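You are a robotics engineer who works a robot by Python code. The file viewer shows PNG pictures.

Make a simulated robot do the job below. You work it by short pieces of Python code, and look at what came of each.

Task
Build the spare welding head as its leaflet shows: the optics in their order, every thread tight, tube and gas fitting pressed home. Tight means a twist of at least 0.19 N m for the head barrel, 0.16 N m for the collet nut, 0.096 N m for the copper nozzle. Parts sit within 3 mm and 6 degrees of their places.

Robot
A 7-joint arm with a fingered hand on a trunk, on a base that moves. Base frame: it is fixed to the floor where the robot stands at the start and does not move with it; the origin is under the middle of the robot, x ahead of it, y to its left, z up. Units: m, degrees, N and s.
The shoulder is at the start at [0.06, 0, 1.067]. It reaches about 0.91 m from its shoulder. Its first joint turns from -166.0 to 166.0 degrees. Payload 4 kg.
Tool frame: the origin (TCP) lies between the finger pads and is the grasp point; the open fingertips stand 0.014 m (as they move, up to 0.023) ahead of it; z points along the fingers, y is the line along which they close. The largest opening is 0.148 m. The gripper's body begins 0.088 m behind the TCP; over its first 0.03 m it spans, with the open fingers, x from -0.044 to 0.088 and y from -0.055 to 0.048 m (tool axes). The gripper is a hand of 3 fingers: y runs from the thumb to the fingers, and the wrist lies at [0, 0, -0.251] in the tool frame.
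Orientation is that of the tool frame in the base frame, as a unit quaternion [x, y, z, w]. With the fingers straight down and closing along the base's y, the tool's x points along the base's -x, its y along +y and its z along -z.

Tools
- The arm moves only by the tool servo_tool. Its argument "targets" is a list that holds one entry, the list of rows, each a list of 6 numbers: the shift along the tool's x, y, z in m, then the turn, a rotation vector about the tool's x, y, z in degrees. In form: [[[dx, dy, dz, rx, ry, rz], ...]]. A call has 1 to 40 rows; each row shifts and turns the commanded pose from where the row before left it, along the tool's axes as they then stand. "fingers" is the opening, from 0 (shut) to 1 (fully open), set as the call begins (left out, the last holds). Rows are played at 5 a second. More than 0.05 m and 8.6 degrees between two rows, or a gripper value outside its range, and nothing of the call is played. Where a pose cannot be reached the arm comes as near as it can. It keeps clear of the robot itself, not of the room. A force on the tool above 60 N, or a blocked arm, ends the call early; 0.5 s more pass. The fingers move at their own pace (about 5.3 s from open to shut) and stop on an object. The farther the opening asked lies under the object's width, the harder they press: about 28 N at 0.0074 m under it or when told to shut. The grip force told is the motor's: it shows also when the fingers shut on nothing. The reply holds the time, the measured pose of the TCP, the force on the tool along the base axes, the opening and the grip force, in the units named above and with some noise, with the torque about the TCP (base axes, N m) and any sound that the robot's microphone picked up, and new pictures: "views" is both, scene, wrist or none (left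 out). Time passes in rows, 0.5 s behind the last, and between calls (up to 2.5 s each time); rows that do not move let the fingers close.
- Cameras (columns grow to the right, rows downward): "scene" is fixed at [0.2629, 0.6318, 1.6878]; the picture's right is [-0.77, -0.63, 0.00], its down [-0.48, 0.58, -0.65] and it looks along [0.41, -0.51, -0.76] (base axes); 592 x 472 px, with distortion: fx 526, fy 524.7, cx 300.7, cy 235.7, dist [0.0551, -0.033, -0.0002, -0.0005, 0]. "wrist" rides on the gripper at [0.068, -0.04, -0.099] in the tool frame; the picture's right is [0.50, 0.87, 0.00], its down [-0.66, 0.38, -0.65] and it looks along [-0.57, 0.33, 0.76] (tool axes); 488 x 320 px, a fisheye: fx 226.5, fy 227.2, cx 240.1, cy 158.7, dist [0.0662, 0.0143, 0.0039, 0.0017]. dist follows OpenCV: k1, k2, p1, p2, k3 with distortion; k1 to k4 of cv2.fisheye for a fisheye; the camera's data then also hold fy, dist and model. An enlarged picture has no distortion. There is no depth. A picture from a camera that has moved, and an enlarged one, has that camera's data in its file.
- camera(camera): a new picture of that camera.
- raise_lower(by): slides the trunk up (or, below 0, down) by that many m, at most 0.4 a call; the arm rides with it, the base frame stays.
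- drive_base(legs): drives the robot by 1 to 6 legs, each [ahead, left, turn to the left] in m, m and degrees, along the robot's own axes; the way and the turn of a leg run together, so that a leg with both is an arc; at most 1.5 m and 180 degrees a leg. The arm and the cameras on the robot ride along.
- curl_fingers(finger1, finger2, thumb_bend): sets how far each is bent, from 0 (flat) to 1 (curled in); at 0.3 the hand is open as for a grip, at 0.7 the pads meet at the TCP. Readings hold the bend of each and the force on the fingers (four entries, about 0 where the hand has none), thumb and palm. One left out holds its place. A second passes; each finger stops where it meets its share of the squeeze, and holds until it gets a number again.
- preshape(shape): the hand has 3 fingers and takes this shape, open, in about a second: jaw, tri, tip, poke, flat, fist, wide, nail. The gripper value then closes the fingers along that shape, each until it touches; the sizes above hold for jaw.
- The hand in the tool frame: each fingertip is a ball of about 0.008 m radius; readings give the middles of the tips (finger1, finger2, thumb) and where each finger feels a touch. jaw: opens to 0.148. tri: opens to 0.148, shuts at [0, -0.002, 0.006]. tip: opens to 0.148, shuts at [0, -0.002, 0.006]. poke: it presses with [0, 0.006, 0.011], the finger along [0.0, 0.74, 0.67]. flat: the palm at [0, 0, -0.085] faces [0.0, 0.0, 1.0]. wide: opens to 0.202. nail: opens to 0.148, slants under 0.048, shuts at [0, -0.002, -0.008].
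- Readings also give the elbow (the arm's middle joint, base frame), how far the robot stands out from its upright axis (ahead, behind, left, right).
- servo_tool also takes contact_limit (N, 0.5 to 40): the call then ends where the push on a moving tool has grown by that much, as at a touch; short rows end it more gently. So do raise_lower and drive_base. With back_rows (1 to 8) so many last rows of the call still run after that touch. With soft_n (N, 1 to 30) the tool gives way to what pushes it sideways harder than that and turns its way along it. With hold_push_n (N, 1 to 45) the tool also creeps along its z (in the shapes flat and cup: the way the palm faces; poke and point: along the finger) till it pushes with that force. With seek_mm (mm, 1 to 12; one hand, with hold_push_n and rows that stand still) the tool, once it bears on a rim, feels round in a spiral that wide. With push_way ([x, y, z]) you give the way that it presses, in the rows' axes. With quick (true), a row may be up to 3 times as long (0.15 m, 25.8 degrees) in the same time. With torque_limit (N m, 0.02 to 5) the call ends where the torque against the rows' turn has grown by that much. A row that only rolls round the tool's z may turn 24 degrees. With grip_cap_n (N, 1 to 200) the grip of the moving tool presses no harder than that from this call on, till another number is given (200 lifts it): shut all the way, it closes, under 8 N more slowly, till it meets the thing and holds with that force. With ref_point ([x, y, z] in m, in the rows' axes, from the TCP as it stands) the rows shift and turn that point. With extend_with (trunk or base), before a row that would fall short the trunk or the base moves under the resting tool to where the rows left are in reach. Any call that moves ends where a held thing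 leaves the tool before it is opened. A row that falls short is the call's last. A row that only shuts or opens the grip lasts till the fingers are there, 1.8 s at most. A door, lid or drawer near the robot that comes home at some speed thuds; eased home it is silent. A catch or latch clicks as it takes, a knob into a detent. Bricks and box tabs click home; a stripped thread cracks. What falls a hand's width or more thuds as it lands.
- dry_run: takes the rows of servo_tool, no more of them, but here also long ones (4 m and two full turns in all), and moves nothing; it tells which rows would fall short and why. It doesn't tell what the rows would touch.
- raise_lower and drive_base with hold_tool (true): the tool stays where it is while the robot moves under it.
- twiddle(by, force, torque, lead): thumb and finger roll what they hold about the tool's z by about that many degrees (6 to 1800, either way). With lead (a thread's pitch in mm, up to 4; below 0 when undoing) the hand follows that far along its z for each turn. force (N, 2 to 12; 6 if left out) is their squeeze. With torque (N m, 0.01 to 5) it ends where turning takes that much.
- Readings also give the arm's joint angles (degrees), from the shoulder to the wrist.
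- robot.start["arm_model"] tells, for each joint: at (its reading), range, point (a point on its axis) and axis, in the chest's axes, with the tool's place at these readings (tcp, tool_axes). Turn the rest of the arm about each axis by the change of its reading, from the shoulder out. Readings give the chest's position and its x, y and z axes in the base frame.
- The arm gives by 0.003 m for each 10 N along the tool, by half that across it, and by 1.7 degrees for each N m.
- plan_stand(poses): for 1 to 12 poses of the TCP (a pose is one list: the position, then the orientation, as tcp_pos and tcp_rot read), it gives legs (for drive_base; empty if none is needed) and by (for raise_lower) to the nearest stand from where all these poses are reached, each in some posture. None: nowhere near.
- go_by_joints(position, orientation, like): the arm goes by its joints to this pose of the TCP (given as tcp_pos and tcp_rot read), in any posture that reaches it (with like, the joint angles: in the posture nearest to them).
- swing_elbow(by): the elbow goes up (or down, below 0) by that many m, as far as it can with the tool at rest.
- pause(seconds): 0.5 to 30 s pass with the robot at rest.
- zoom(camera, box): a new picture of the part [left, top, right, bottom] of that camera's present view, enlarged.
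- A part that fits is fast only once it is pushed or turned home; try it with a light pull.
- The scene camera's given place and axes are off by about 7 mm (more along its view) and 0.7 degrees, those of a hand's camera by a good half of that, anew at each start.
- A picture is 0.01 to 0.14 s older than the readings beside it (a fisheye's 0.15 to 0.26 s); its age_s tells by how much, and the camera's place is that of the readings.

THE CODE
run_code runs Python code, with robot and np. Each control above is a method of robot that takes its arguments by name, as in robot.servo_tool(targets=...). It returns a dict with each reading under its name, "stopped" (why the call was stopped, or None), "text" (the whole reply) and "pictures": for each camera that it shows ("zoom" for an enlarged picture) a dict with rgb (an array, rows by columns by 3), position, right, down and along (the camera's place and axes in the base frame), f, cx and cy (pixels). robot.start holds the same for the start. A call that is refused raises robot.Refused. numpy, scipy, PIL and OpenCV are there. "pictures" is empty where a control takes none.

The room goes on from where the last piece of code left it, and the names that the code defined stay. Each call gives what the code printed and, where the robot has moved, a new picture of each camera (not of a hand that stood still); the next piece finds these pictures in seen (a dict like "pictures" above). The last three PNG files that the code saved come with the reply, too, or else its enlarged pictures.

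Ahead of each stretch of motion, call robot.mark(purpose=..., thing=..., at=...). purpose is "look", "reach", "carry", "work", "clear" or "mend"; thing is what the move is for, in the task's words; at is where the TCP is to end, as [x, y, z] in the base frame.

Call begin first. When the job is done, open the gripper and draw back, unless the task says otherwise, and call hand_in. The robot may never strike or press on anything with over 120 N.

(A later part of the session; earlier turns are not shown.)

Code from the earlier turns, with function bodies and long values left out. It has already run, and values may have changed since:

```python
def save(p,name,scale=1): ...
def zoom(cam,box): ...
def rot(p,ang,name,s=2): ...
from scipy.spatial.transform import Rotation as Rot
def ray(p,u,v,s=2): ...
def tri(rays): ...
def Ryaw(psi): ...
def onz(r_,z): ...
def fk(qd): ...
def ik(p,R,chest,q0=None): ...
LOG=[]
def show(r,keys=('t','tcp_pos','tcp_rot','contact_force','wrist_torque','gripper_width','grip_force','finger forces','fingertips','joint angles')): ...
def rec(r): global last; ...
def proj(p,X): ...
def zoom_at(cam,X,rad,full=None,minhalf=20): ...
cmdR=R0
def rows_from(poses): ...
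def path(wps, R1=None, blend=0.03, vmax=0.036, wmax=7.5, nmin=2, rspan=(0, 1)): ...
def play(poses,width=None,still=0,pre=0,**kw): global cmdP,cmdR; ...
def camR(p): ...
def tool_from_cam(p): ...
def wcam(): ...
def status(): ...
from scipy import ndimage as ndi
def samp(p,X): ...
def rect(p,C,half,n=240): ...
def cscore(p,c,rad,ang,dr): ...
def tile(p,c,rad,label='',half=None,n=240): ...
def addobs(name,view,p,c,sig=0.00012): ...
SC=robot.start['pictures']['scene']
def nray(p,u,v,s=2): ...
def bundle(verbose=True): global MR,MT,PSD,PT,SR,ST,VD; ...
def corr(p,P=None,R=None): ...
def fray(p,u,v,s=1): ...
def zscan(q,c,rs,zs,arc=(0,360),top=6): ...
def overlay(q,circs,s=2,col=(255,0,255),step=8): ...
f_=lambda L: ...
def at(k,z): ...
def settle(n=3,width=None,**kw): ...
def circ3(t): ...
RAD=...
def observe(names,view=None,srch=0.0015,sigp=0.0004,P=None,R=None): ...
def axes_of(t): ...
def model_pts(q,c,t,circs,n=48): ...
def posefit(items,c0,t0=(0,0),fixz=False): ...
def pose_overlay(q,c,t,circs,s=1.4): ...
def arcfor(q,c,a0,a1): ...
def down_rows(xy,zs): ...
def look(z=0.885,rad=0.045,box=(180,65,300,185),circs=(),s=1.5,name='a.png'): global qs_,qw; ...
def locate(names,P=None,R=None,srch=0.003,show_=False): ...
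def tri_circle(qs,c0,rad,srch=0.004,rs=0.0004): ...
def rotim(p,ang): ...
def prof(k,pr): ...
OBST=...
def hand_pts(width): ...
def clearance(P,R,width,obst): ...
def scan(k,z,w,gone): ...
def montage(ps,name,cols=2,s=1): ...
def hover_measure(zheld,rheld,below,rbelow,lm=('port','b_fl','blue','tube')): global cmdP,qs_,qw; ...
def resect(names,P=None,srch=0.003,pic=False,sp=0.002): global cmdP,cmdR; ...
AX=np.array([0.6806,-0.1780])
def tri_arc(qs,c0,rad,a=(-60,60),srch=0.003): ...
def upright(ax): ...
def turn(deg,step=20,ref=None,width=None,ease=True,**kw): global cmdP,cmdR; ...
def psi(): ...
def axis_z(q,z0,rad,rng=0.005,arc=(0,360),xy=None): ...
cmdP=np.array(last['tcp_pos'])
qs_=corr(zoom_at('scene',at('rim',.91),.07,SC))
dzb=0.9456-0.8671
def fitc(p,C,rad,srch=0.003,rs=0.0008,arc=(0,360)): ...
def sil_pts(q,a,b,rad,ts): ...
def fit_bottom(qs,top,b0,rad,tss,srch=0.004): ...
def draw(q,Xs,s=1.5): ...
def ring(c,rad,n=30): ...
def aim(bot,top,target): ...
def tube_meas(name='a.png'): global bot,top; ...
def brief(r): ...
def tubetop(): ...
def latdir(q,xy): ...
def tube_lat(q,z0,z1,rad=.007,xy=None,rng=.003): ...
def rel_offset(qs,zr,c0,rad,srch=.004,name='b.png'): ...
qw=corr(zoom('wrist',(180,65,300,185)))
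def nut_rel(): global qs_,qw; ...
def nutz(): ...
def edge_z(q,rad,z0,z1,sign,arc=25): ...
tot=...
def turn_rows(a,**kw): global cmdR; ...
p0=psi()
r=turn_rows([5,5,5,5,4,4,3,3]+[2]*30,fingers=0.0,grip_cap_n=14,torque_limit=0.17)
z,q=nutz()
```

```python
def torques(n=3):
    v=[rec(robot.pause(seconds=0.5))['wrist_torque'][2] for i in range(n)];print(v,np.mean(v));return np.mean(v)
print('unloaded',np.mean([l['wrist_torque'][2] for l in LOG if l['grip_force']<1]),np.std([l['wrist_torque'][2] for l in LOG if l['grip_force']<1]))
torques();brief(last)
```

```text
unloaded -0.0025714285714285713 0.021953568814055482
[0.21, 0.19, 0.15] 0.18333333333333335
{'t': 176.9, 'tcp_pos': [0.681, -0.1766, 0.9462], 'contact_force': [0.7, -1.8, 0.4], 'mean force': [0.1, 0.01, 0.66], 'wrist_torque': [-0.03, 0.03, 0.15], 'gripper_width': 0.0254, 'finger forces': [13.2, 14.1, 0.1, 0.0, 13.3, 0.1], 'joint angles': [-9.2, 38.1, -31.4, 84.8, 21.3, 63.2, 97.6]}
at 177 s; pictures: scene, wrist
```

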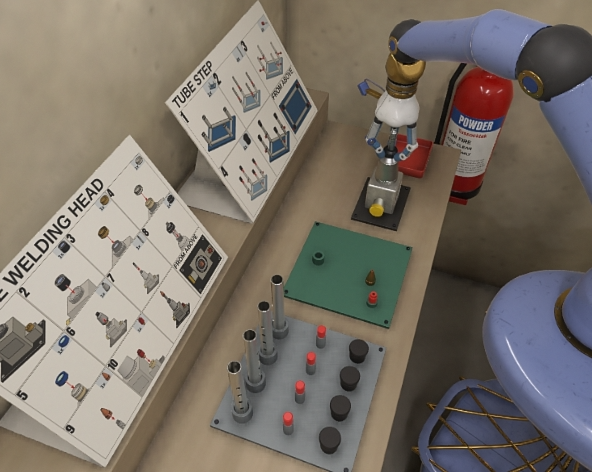

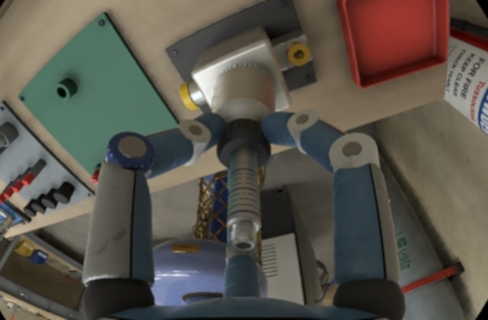

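```python
r=turn_rows([0.5,0.5]);brief(r);torques(2)
robot.mark(purpose='clear',thing='collet nut',at=[0.6807,-0.1785,1.05])
r=settle(1,width=0.038);brief(r)
resect(['ttop','b_fl','b_bl','nozzle','gas'],srch=0.005,pic=True)
OBST['head']=(AX,np.vstack([OBST['barrel'][1][:4]+[dzb,0],[(.935,.0157),(.951,.0157),(.9511,.007),(1.005,.007)]]))
ob={a:OBST[a] for a in('head','nozzle','gas','leg','tube')}
ps=path([np.r_[AX,1.065],at('nozzle',0.94),at('nozzle',0.835)],Ryaw(278),blend=[0.03,0.06],rspan=(0.0,0.97),vmax=0.04,wmax=8.4);print(len(ps))
cl=[min(clearance(p,R,.038,ob).values()) for i,(p,R) in enumerate(ps)];print(cl)
if min(cl)>-1:
    robot.mark(purpose='reach',thing='copper nozzle',at=list(map(float,at('nozzle',.803))))
    r=play(ps);brief(r)
    resect(['nozzle','s_fr','s_br','gas'],srch=0.005);look(at('nozzle',.81),0.06)
```

```text
{'t': 177.5, 'tcp_pos': [0.681, -0.1765, 0.9462], 'contact_force': [0.7, -0.2, 1.2], 'wrist_torque': [-0.02, 0.0, 0.18], 'gripper_width': 0.0254, 'finger forces': [13.5, 14.3, 0.1, 0.1, 13.2, 0.0], 'joint angles': [-9.3, 38.1, -31.6, 84.7, 21.4, 63.3, 98.2]}
[0.2, 0.21] 0.20500000000000002
{'t': 179.6, 'tcp_pos': [0.6812, -0.1765, 0.9459], 'contact_force': [0.7, 0.1, 0.4], 'mean force': [-0.12, 0.1, 0.61], 'wrist_torque': [0.01, -0.01, 0.0], 'gripper_width': 0.0374, 'finger forces': [0.1, 0.1, 0.0, 0.0, 0.0, 0.0], 'joint angles': [-9.4, 38.2, -31.6, 84.8, 21.5, 63.2, 98.6]}
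resect [ 0.6823 -0.1775  0.9466] rot [  0.27  -0.81 144.56] res [0.23 4.32 0.99 4.01 1.43]
19
[0.2, 6.3, 9.5, 14.8, 34.9, 30.1, 33.2, 51.1, 74.5, 90.0, 105.0, 121.2, 116.7, 96.8, 73.5, 47.9, 24.3, 15.2, 13.8]
{'t': 183.8, 'tcp_pos': [0.5604, 0.0375, 0.8337], 'contact_force': [0.3, -0.4, -0.3], 'wrist_torque': [-0.01, 0.01, -0.01], 'gripper_width': 0.0371, 'finger forces': [0.1, 0.0, 0.1, 0.1, 0.1, 0.0], 'joint angles': [-16.8, 30.6, -0.9, 117.1, 0.0, 32.4, 7.7]}
resect [0.5613 0.0375 0.8352] rot [ -0.52  -0.11 -81.66] res [0.34 0.2  0.38 0.09]
at 184 s; pictures: scene, wrist, l.png, a.png
```

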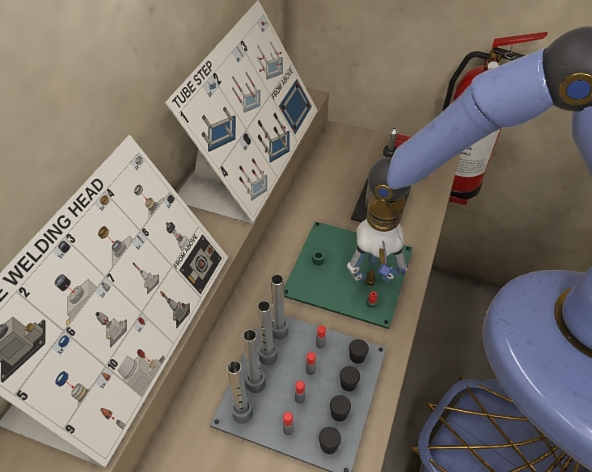

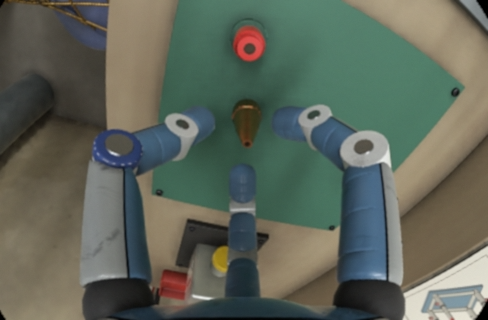

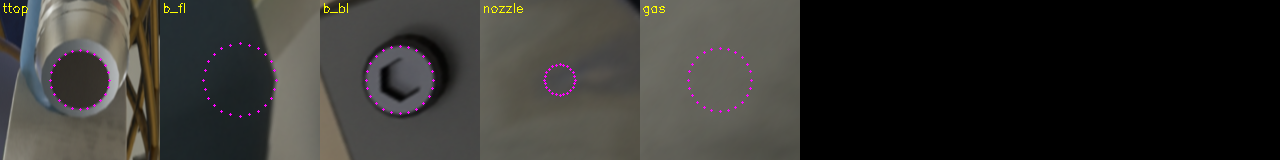

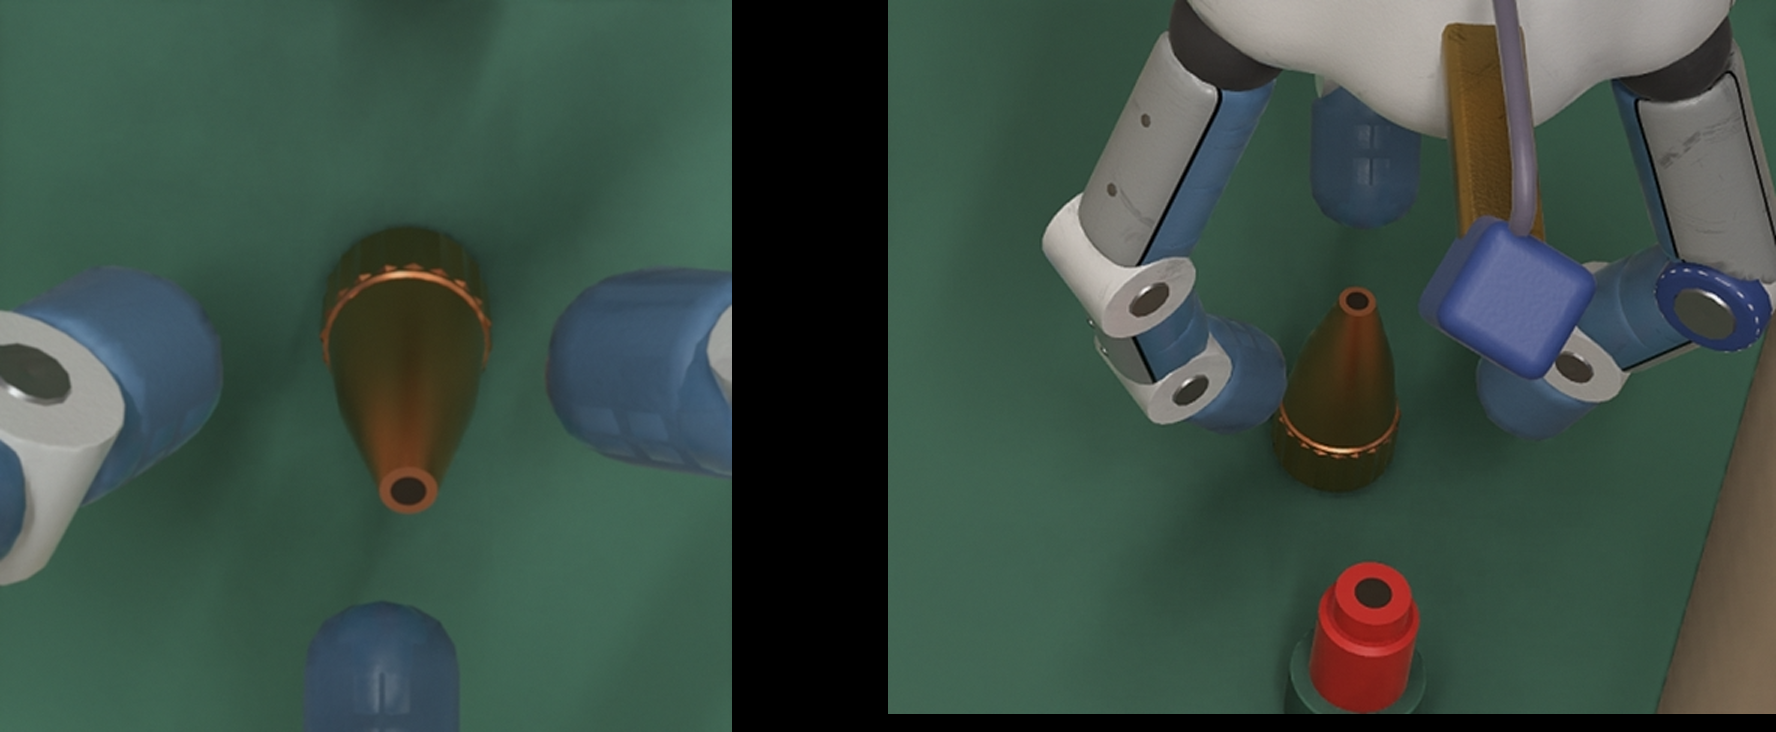

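```python
GOFF=np.array([-0.0005,0.0008,0])
Rn=Ryaw(278);G=at('nozzle',.809)-Rn.apply(GOFF)
r=play(path([np.r_[G[:2],0.825],G],Rn,blend=0.008,vmax=0.009),width=0.029);brief(r)
resect(['nozzle','s_fr','s_br','gas'],srch=0.004);print((G-cmdP)*1000)
T=cmdP+(G-cmdP)*0.8
r=play(down_rows(T,[.8065,.8045,.8025,.801,.7995]),contact_limit=2.5);brief(r)
r=settle(3,width=0.0,grip_cap_n=6,hold_push_n=1.5);show(r)
resect(['gas','s_br','s_fr'],np.r_[T[:2],.803],srch=0.003,sp=0.001);look(at('nozzle',.81),box=(180,80,305,215))
```

```text
{'t': 185.6, 'tcp_pos': [0.5648, 0.0365, 0.8073], 'contact_force': [-0.9, -0.2, -0.4], 'wrist_torque': [-0.01, 0.0, 0.02], 'gripper_width': 0.0294, 'finger forces': [0.1, 0.1, 0.0, 0.0, 0.0, 0.1], 'joint angles': [-16.5, 34.5, -0.8, 116.8, 0.4, 28.5, 7.7]}
resect [0.5642 0.0382 0.8092] rot [ -0.04  -0.45 -82.16] res [0.4  0.36 0.24 0.28]
[-0.2614 -0.5978 -0.2484]
{'t': 187.0, 'stopped': "stopped in row 4: the force on the tool changed by as much as was asked; the commanded pose now lies on the row's line, as far along as the tool got", 'tcp_pos': [0.5633, 0.0352, 0.8024], 'contact_force': [0.9, 0.0, 1.1], 'wrist_torque': [0.01, 0.03, 0.02], 'gripper_width': 0.0296, 'finger forces': [0.0, 0.0, 0.0, 0.0, 1.0, 0.0], 'joint angles': [-16.3, 35.1, -0.7, 116.8, 0.4, 27.8, 7.5]}
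stopped: None
t: 188.5; tcp_pos: [0.5634, 0.0353, 0.8024]; tcp_rot: [0.658, 0.753, 0.0, 0.004]; contact_force: [0.4, 1.1, 0.8]; mean force: [0.33, 0.14, 0.66]; wrist_torque: [-0.01, 0.01, 0.0]; gripper_width: 0.0174; grip_force: 5.8; finger forces: [5.2, 5.0, 0.0, 0.0, 6.0, 0.0]; fingertips: [[0.0161, 0.008, 0.0057], [-0.0126, 0.008, 0.0047], [-0.0001, -0.0151, 0.0062]]; touch: [[0.0099, 0.0056, 0.0054], [-0.008, 0.0059, 0.0047], [0.0001, -0.0113, 0.0069]]; joint angles: [-16.3, 35.1, -0.7, 116.8, 0.4, 27.8, 7.5]; joints allow a turn about the tool's z of: [220.0, -230.0]
resect [0.5635 0.0377 0.805 ] rot [  0.01  -0.34 -82.17] res [1.04 4.61 3.46]
at 189 s; pictures: scene, wrist, a.png
```

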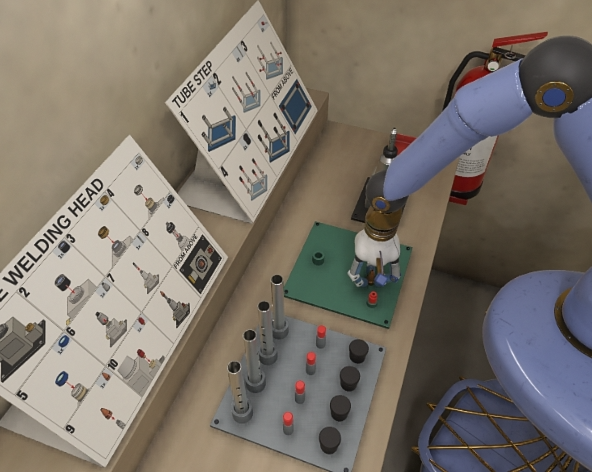

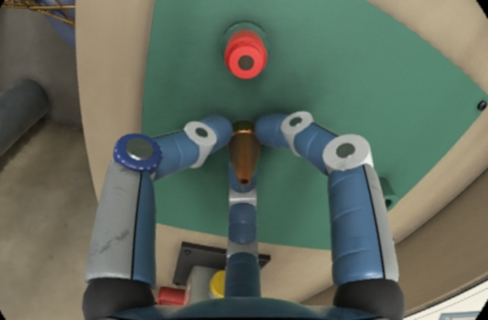

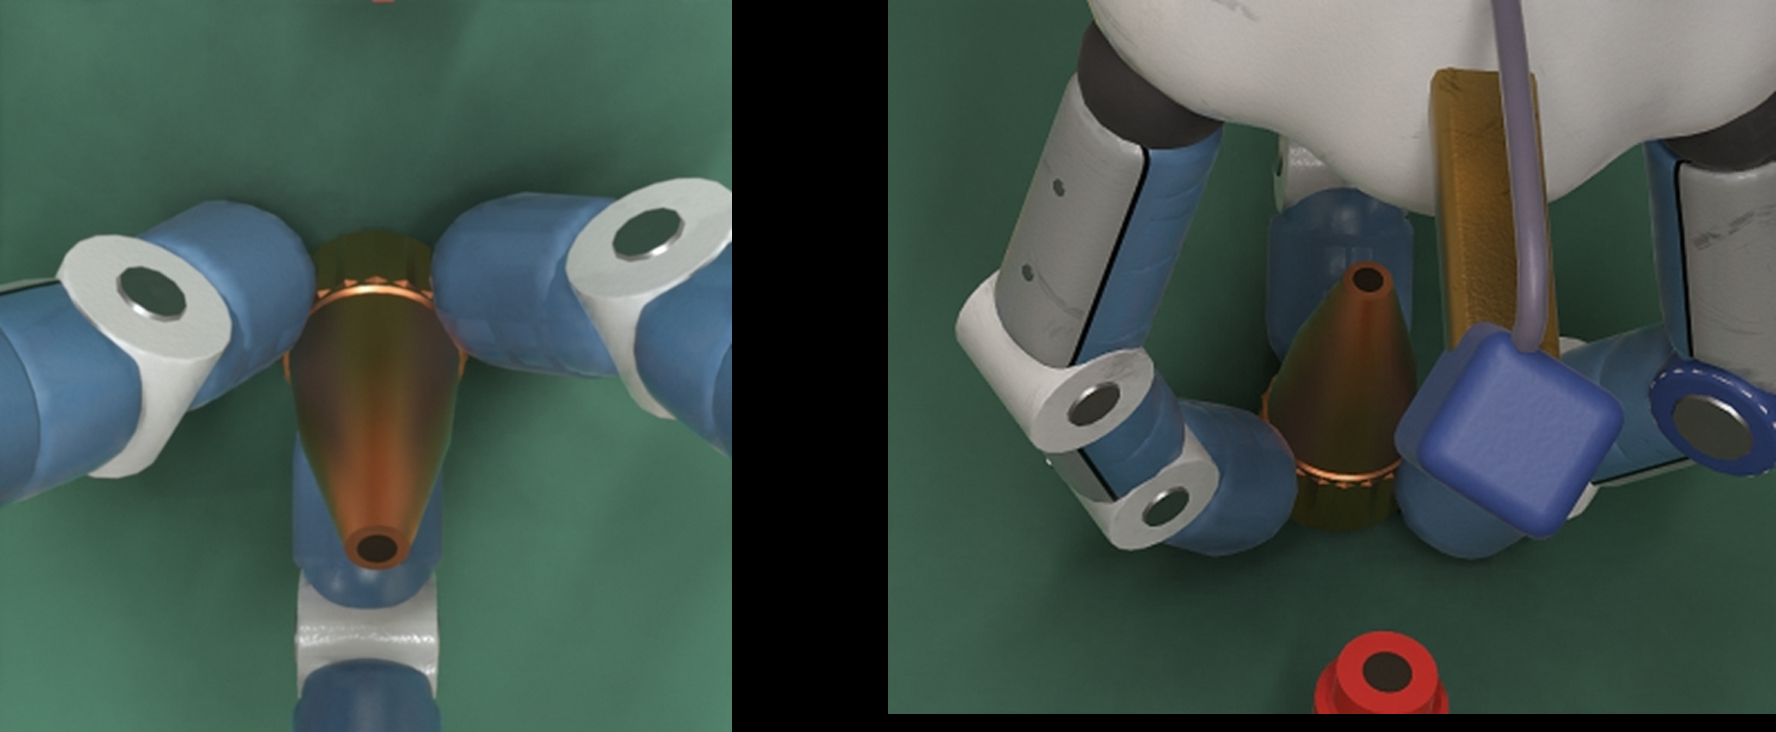

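```python
cmdP=np.array([0.5637,0.0366,0.803]);cmdR=Rot.from_quat(last['tcp_rot'])
TIP=np.array([0.6809,-0.1784]);PT['ttop']=np.r_[TIP,1.004]
H=np.r_[TIP-Ryaw(25).apply(GOFF)[:2]+[0,0.001],1.031]
robot.mark(purpose='carry',thing='copper nozzle',at=[float(H[0]),float(H[1]),1.015])
ps=path([np.r_[cmdP[:2],0.96],np.r_[H[:2],1.075],H],Ryaw(25),blend=[0.08,0.03],rspan=(0.03,0.97),vmax=0.038,wmax=8.4);print(len(ps))
r=play(ps,still=1);show(r)
resect(['port','b_fl','gas'],srch=0.005,pic=True);look(1.02,0.045,box=(180,75,305,215))
```

```text
16
stopped: None
t: 192.1; tcp_pos: [0.6816, -0.1817, 1.0294]; tcp_rot: [-0.216, 0.976, 0.004, -0.003]; contact_force: [-0.2, 0.6, -0.3]; wrist_torque: [0.01, 0.0, 0.01]; gripper_width: 0.0174; grip_force: 6.0; finger forces: [5.2, 4.7, 0.0, 0.0, 5.4, 0.0]; fingertips: [[0.0148, 0.0088, 0.0048], [-0.0126, 0.008, 0.0047], [-0.0001, -0.0151, 0.0062]]; touch: [[0.01, 0.0048, 0.0049], [-0.0083, 0.0054, 0.0051], [0.0007, -0.0092, 0.0064]]; joint angles: [21.6, 31.7, 14.9, 75.6, -7.8, 74.2, -121.6]; joints allow a turn about the tool's z of: [330.0, -80.0]
resect [ 0.6816 -0.1828  1.0305] rot [ 0.46  0.3  24.97] res [0.08 0.09 0.06]
at 192 s; pictures: scene, wrist, l.png, a.png
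```

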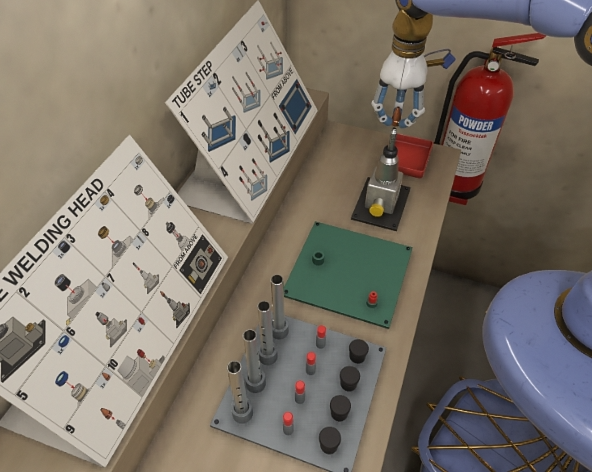

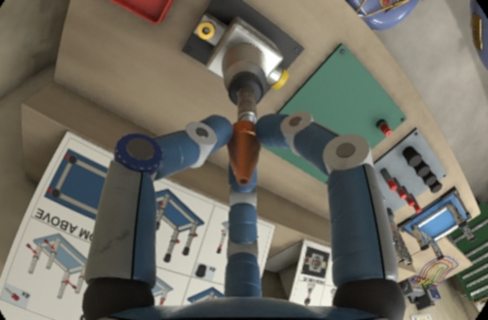

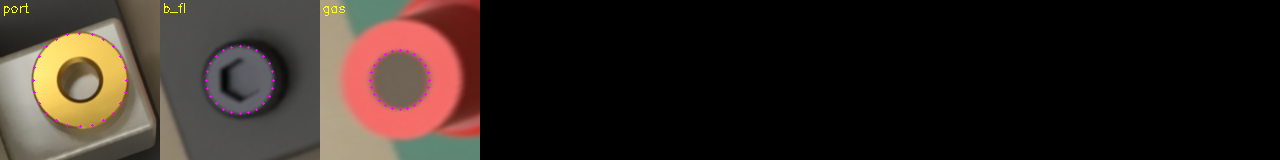

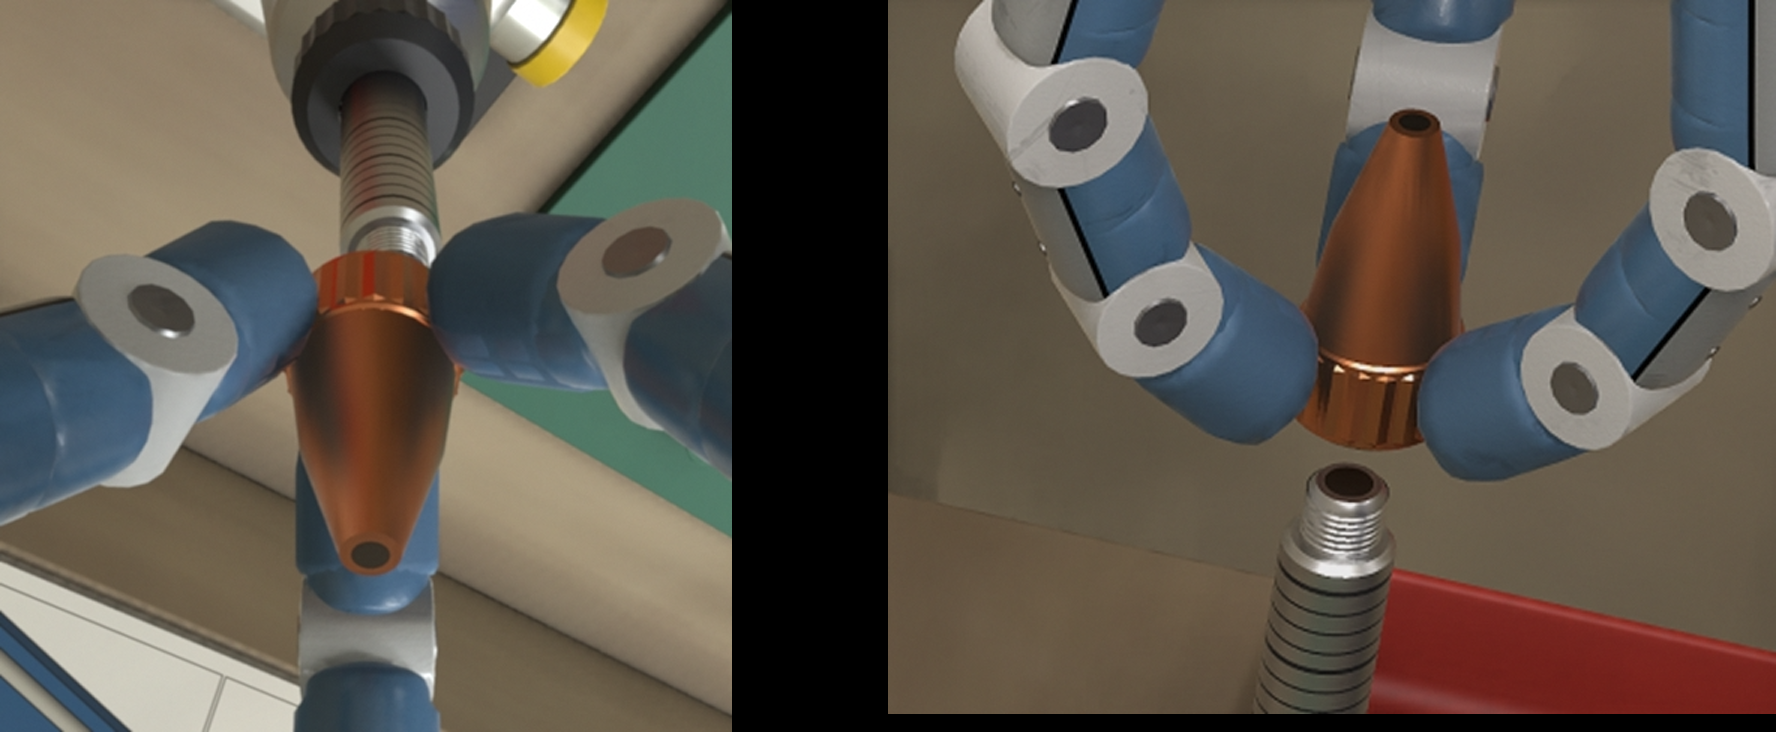

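```python
t0,e=tri([ray(qw,370,554,1.5),ray(qs_,1414-888,122,1.5)]);print(t0,e)
def noz_meas(t0,name='a.png',zr=((.965,.990),(.97,.990))):
    global qw,qs_
    qw=corr(zoom('wrist',(195,80,295,200)));qs_=corr(zoom_at('scene',at('rim',1.02),.04,SC))
    top,e,t1=tri_circle([qw,qs_],t0,.00185,0.003,0.0002);print('top',top,e)
    A=[];bb=[];bt=[];ims=[];rays=[]
    for q,(z0,z1),ar in zip((qw,qs_),zr,((-40,40),(-50,35))):
        n=latdir(q,TIP);dt=tube_lat(q,z0,z1,xy=TIP)
        c,rr,s=fitc(q,top-[0,0,.0400],.0101,0.002,0,arc=arcfor(q,top,*ar));d=c-q['position'];rays.append((q['position'],d/np.linalg.norm(d)))
        A.append(n);bb.append((c[:2]-TIP)@n-dt);bt.append((top[:2]-TIP)@n-dt)
        ims.append(draw(q,[sil_pts(q,np.r_[TIP+n*dt,z0],np.r_[TIP+n*dt,z1],.007,np.linspace(0,z1-z0,12))[0],ring(c,rr,40),ring(top,.00185,12)],1.5))
    bot,e=tri(rays);print('bot',bot,e);montage(ims,name,2);db,dtp=np.linalg.solve(A,bb),np.linalg.solve(A,bt);print('rel bottom',db*1000,'rel top',dtp*1000);return top,bot,dtp,db
top,bot,dtp,db=noz_meas(t0)
```

```text
[ 0.6824 -0.1821  1.0538] [0.1, 0.1]
top [ 0.6822 -0.1824  1.0542] [0.1, 0.1]
bot [ 0.6815 -0.1814  1.0142] [0.3, 0.3]
rel bottom [ 0.9383 -2.9484] rel top [ 1.6542 -4.4124]
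at 192 s; pictures: a.png
```

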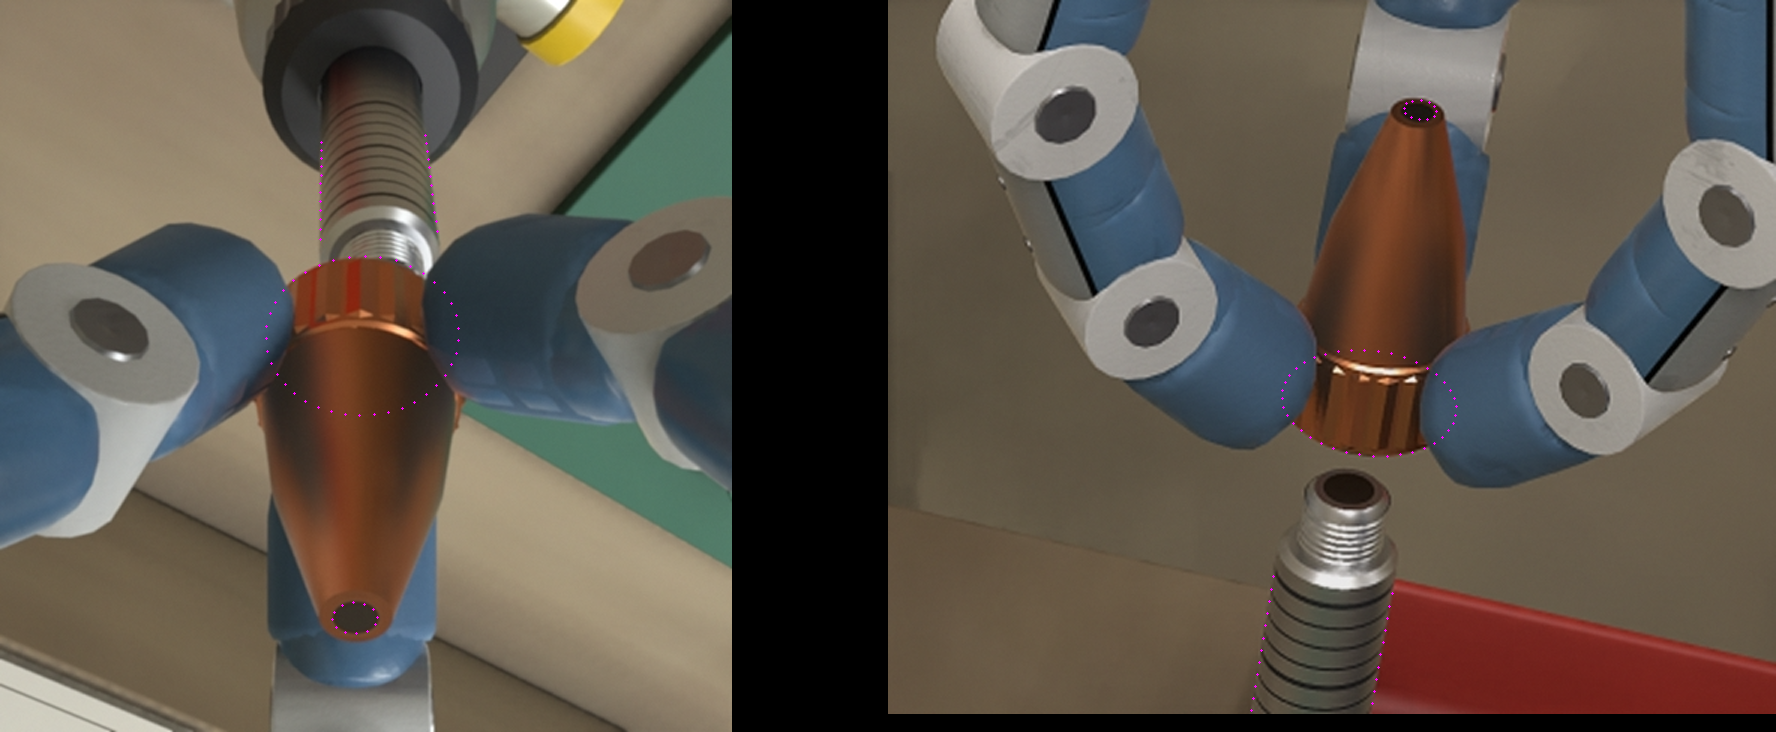

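```python
topT=cmdR.inv().apply(t0-cmdP)
P1=cmdP+np.r_[-db*0.8,-0.0075]
r=play(path([P1],Ryaw(25),nmin=4),still=1);brief(r)
resect(['port','b_fl','gas'],srch=0.005)
top,bot,dtp,db=noz_meas(cmdP+cmdR.apply(topT),'b.png',zr=((.962,.984),(.97,.990)))
d=db*0.75+dtp*0.25-np.array([.00015,-.0001]);print(d*1000)
if np.linalg.norm(d)<0.0015:
    T=cmdP-np.r_[d*0.9,0];z0=cmdP[2]
    r=play(down_rows(T,z0-np.array([.0003,.001,.002,.0035,.005,.0065,.008,.0095,.011,.0125,.014])),contact_limit=3);show(r)
    resect(['port','b_fl','gas'],srch=0.005)
    top,bot,dtp,db=noz_meas(cmdP+cmdR.apply(topT),'a.png',zr=((.958,.975),(.965,.985)))
```

```text
{'t': 193.4, 'tcp_pos': [0.681, -0.1785, 1.0213], 'contact_force': [0.6, 0.2, 0.0], 'wrist_torque': [-0.02, 0.0, 0.0], 'gripper_width': 0.0174, 'finger forces': [5.2, 4.7, 0.0, 0.0, 5.4, 0.0], 'joint angles': [21.1, 31.3, 14.8, 77.7, -8.2, 72.1, -120.7]}
resect [ 0.6812 -0.1787  1.0217] rot [-0.09  0.07 24.89] res [0.05 0.06 0.06]
top [ 0.6816 -0.1784  1.0457] [0.1, 0.1]
bot [ 0.6812 -0.1779  1.006 ] [0.1, 0.1]
rel bottom [0.4147 0.6979] rel top [0.7604 0.0525]
[0.3512 0.6366]
stopped: stopped in row 9: the force on the tool changed by as much as was asked; the commanded pose now lies on the row's line, as far along as the tool got
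t: 195.7; tcp_pos: [0.6809, -0.1776, 1.0141]; tcp_rot: [-0.216, 0.976, -0.001, -0.001]; contact_force: [0.3, 0.5, 1.4]; wrist_torque: [-0.02, 0.0, 0.0]; gripper_width: 0.0174; grip_force: 5.6; finger forces: [5.3, 5.0, 0.1, 0.1, 5.6, 0.0]; fingertips: [[0.0151, 0.008, 0.0062], [-0.0126, 0.008, 0.0047], [-0.0001, -0.0146, 0.006]]; touch: [[0.0097, 0.005, 0.0055], [-0.0083, 0.005, 0.0045], [0.0, -0.0099, 0.0059]]; joint angles: [21.2, 31.5, 14.8, 78.4, -8.3, 71.2, -120.7]; joints allow a turn about the tool's z of: [330.0, -80.0]; stopped in row 9: the force on the tool changed by as much as was asked; the commanded pose now lies on the row's line, as far along as the tool got
resect [ 0.6814 -0.1792  1.0142] rot [-0.05  0.11 24.91] res [0.06 0.14 0.08]
top [ 0.681  -0.1787  1.0391] [0.1, 0.1]
bot [ 0.6806 -0.1786  0.9993] [0.4, 0.4]
rel bottom [-0.3099 -0.5862] rel top [ 0.1888 -0.1385]
at 196 s; pictures: scene, wrist, b.png, a.png
```

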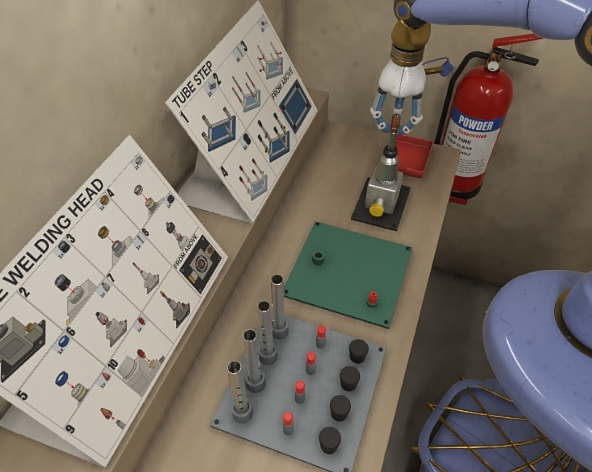

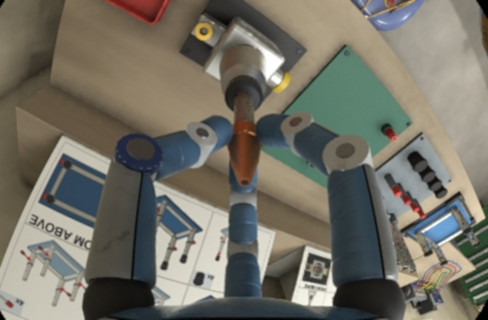

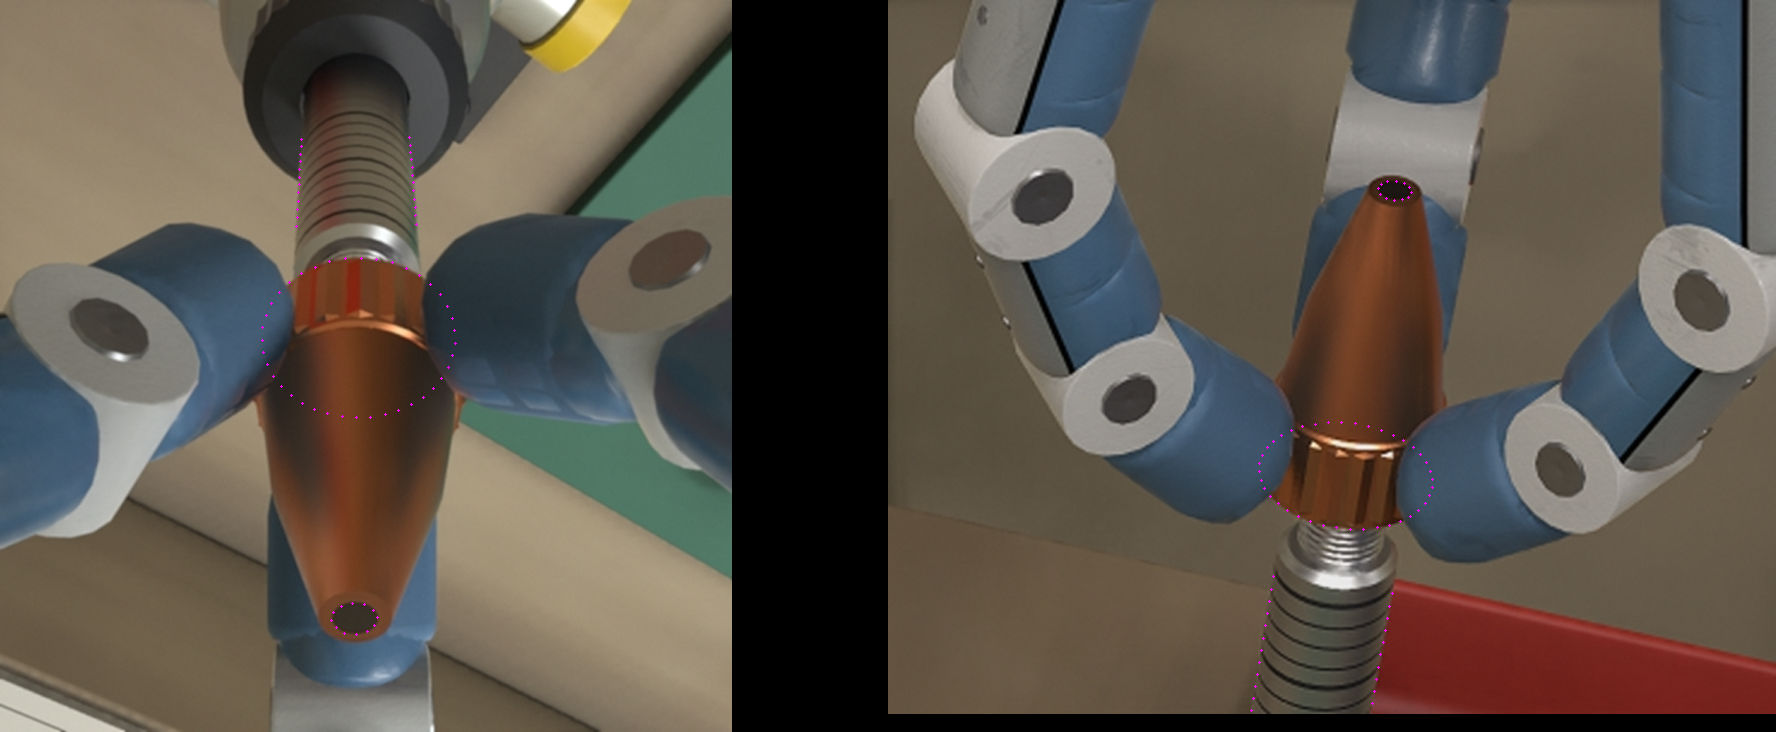

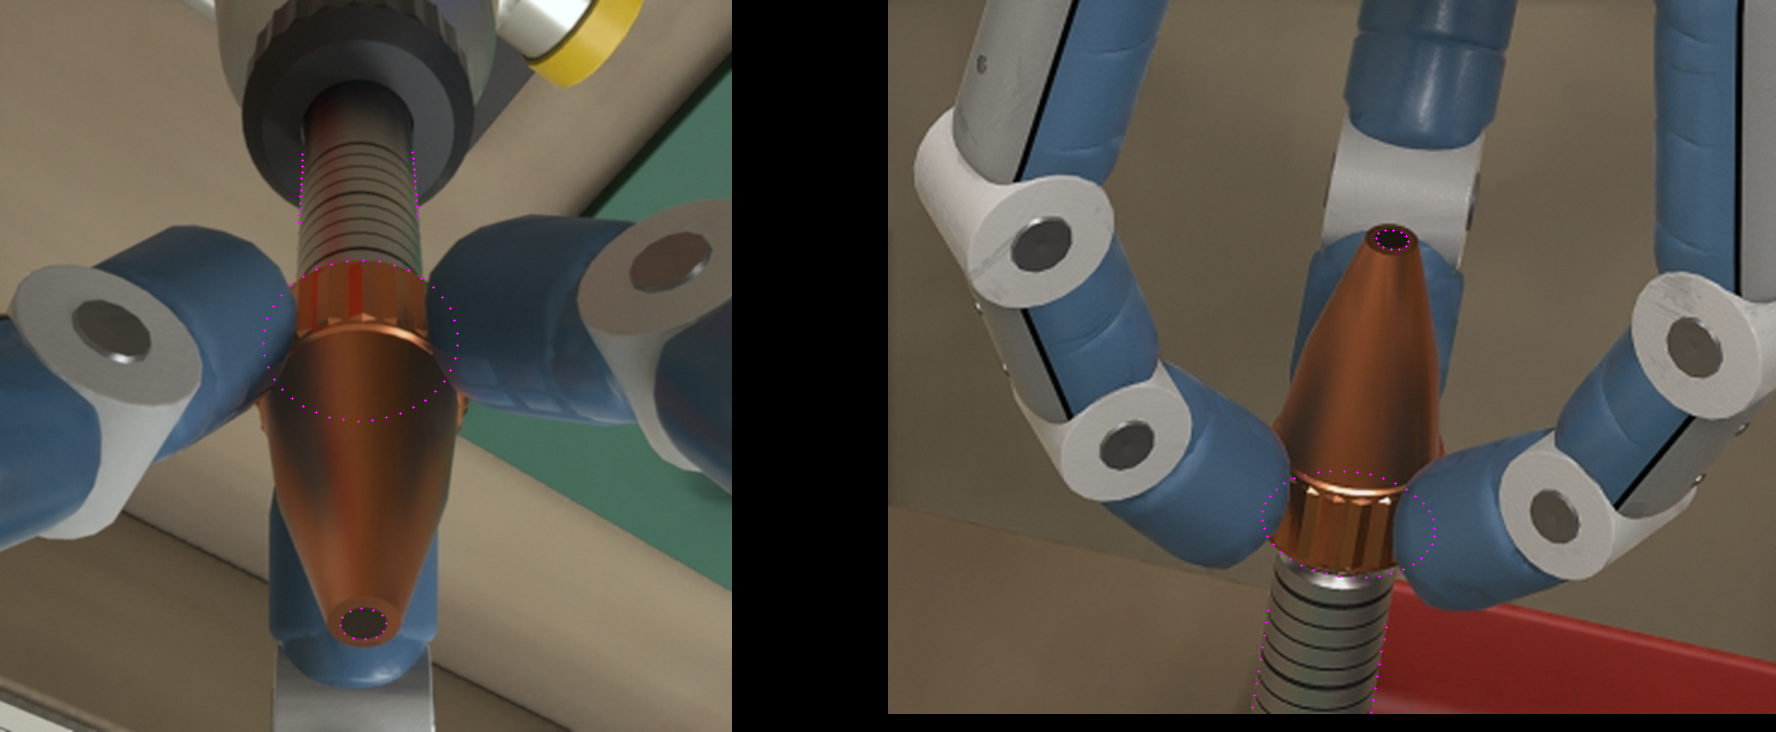

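```python
def nozz():
    q=corr(zoom_at('scene',at('rim',1.02),.04,SC));return axis_z(q,1.038,.00185,0.004,xy=np.array([0.681,-0.1786])),q
print(nozz()[0])
robot.mark(purpose='work',thing='copper nozzle',at=[0.681,-0.1786,1.011])
r=turn(280,20,ref=[0.0001,0.0005,0],hold_push_n=1.5,torque_limit=0.09);brief(r)
z,q=nozz();print(psi(),z);save(q,'a.png',1.5)
```

```text
(1.0392, 0.0, 4.7)
{'t': 199.1, 'tcp_pos': [0.681, -0.1772, 1.0136], 'contact_force': [-0.9, 1.6, 1.3], 'wrist_torque': [0.04, 0.05, 0.01], 'gripper_width': 0.0166, 'finger forces': [5.1, 5.4, 0.0, 0.0, 4.6, 0.0], 'joint angles': [-14.1, 36.2, -40.6, 78.5, 23.6, 73.7, 137.6]}
104.95357736344982 (1.0385, 0.2, 6.5)
at 199 s; pictures: scene, wrist, a.png
```

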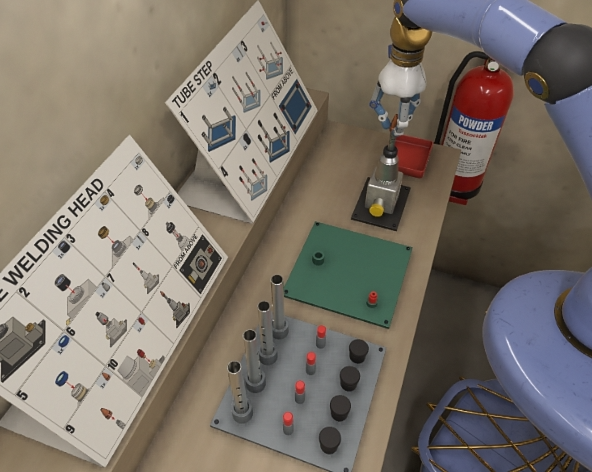

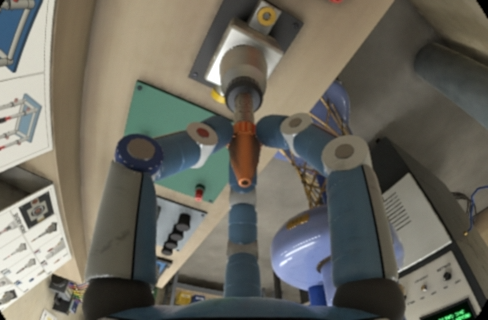

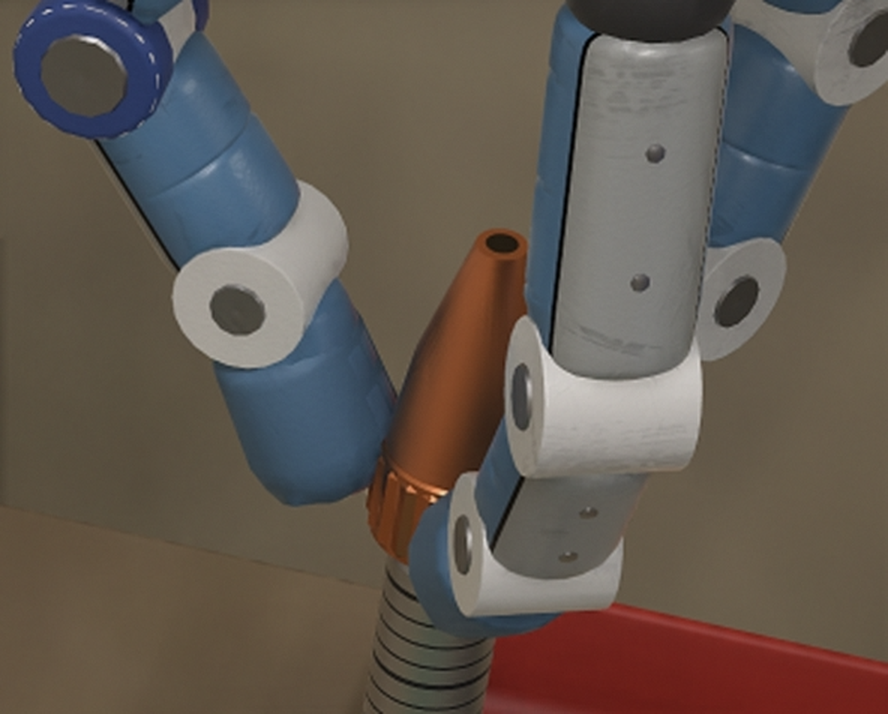

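```python
tot=280
for i in range(3):
    r=settle(1,width=0.029);r=turn(-280,24)
    z,q=nozz();print(tot,psi(),z)
    PT['ntop']=np.array([0.681,-0.1786,z[0]]);RAD['ntop']=.00185
    resect(['port','b_fl','ntop'],srch=0.004)
    r=play([(np.r_[0.6811,-0.179,z[0]-0.0265],Ryaw(psi()))],width=0.0,grip_cap_n=6,still=2)
    a=280 if i<2 else 200
    r=turn(a,20,hold_push_n=1.5,torque_limit=0.09);brief(r)
    if r['stopped'] or r['wrist_torque'][2]>0.09: break
    tot+=a
z,q=nozz();print(tot,psi(),z);save(q,'a.png',1.5)
```

```text
280 25.405446803093724 (1.0384, 0.0, 4.8)
resect [ 0.6816 -0.1794  1.0137] rot [-0.08 -0.27 24.  ] res [4.19 2.41 0.23]
{'t': 207.8, 'tcp_pos': [0.6807, -0.177, 1.0107], 'contact_force': [-1.9, 0.4, 0.7], 'wrist_torque': [0.03, 0.02, 0.0], 'gripper_width': 0.018, 'finger forces': [5.0, 6.0, 0.0, 0.0, 4.6, 0.0], 'joint angles': [-13.3, 35.7, -38.8, 79.2, 22.4, 72.7, 138.3]}
560 25.18181675039958 (1.0377, 0.0, 4.7)
resect [ 0.6816 -0.1783  1.0098] rot [-0.02  0.21 21.99] res [1.12 0.89 0.05]
{'t': 216.8, 'tcp_pos': [0.6798, -0.1791, 1.0102], 'contact_force': [1.0, -0.6, 1.9], 'wrist_torque': [0.02, 0.0, 0.05], 'gripper_width': 0.0163, 'finger forces': [5.0, 5.1, 0.1, 0.0, 5.0, 0.1], 'joint angles': [-12.3, 35.5, -37.3, 79.3, 21.6, 72.5, 138.9]}
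840 25.18189277780479 (1.0369, 0.0, 4.7)
resect [ 0.6807 -0.1787  1.0073] rot [ 0.08 -0.14 25.13] res [0.29 0.25 0.14]
{'t': 224.9, 'tcp_pos': [0.6793, -0.1771, 1.0092], 'contact_force': [-3.0, 1.3, 1.4], 'wrist_torque': [0.02, 0.03, 0.01], 'gripper_width': 0.0173, 'finger forces': [4.4, 5.8, 0.0, 0.0, 6.1, 0.1], 'joint angles': [-1.8, 32.2, -20.0, 79.2, 10.9, 70.7, 66.1]}
1040 -175.18474551970994 (1.0365, 0.2, 6.4)
at 225 s; pictures: scene, wrist, a.png
```

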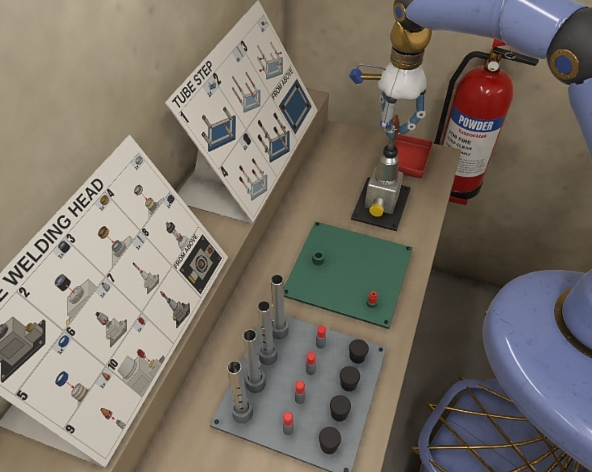

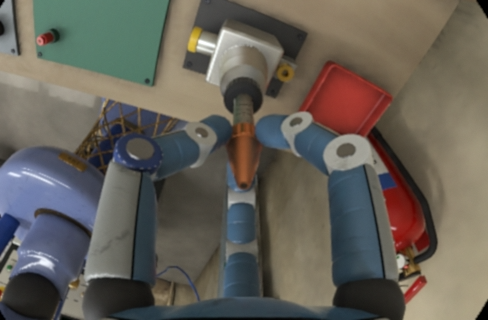

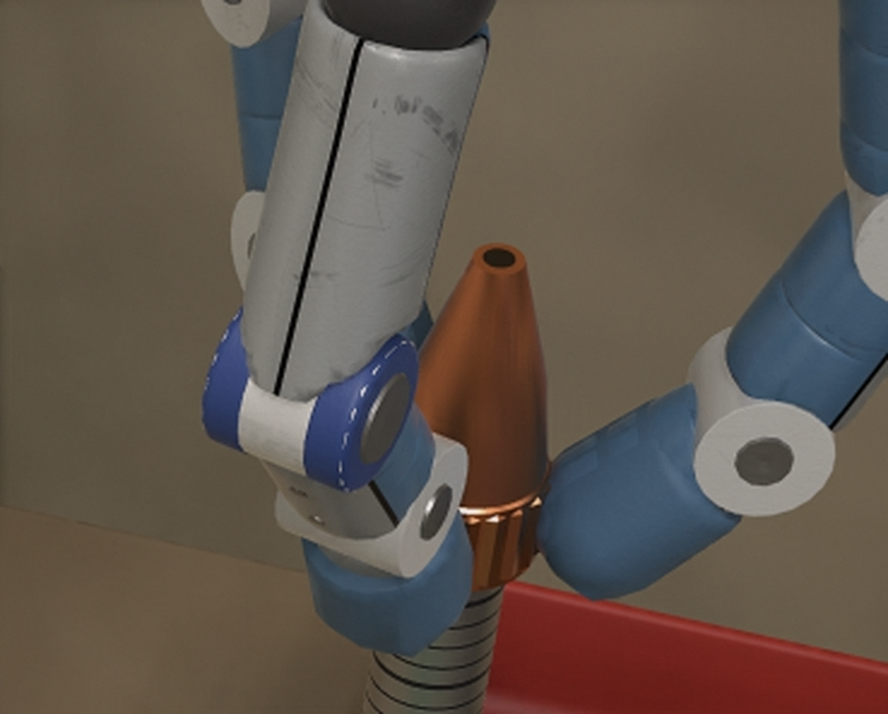

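```python
p0=psi();r=turn_rows([5,5,5,5,4,4,3,3]+[2]*3+[1.5]*27,fingers=0.0,grip_cap_n=14,torque_limit=0.12);show(r);print((p0-psi())%360)
torques(3)
z,q=nozz();print(z);save(q,'a.png',1.5)
```

```text
stopped: None
t: 234.8; tcp_pos: [0.6798, -0.1775, 1.0085]; tcp_rot: [0.792, -0.61, -0.001, 0.003]; contact_force: [-2.4, 2.5, 0.5]; wrist_torque: [-0.01, 0.01, 0.09]; gripper_width: 0.0181; grip_force: 13.3; finger forces: [11.8, 14.0, 0.0, 0.1, 13.3, 0.0]; fingertips: [[0.0137, 0.0078, 0.0047], [-0.0131, 0.008, 0.0044], [0.0, -0.0143, 0.0056]]; touch: [[0.0097, 0.0047, 0.0059], [-0.0094, 0.0056, 0.0043], [-0.0003, -0.0084, 0.0043]]; joint angles: [-11.8, 35.5, -36.4, 78.8, 21.1, 72.7, 139.4]; joints allow a turn about the tool's z of: [50.0, -360.0]
80.02272221841582
[0.07, 0.07, 0.07] 0.07
(1.0364, 0.0, 6.6)
at 236 s; pictures: scene, wrist, a.png
```

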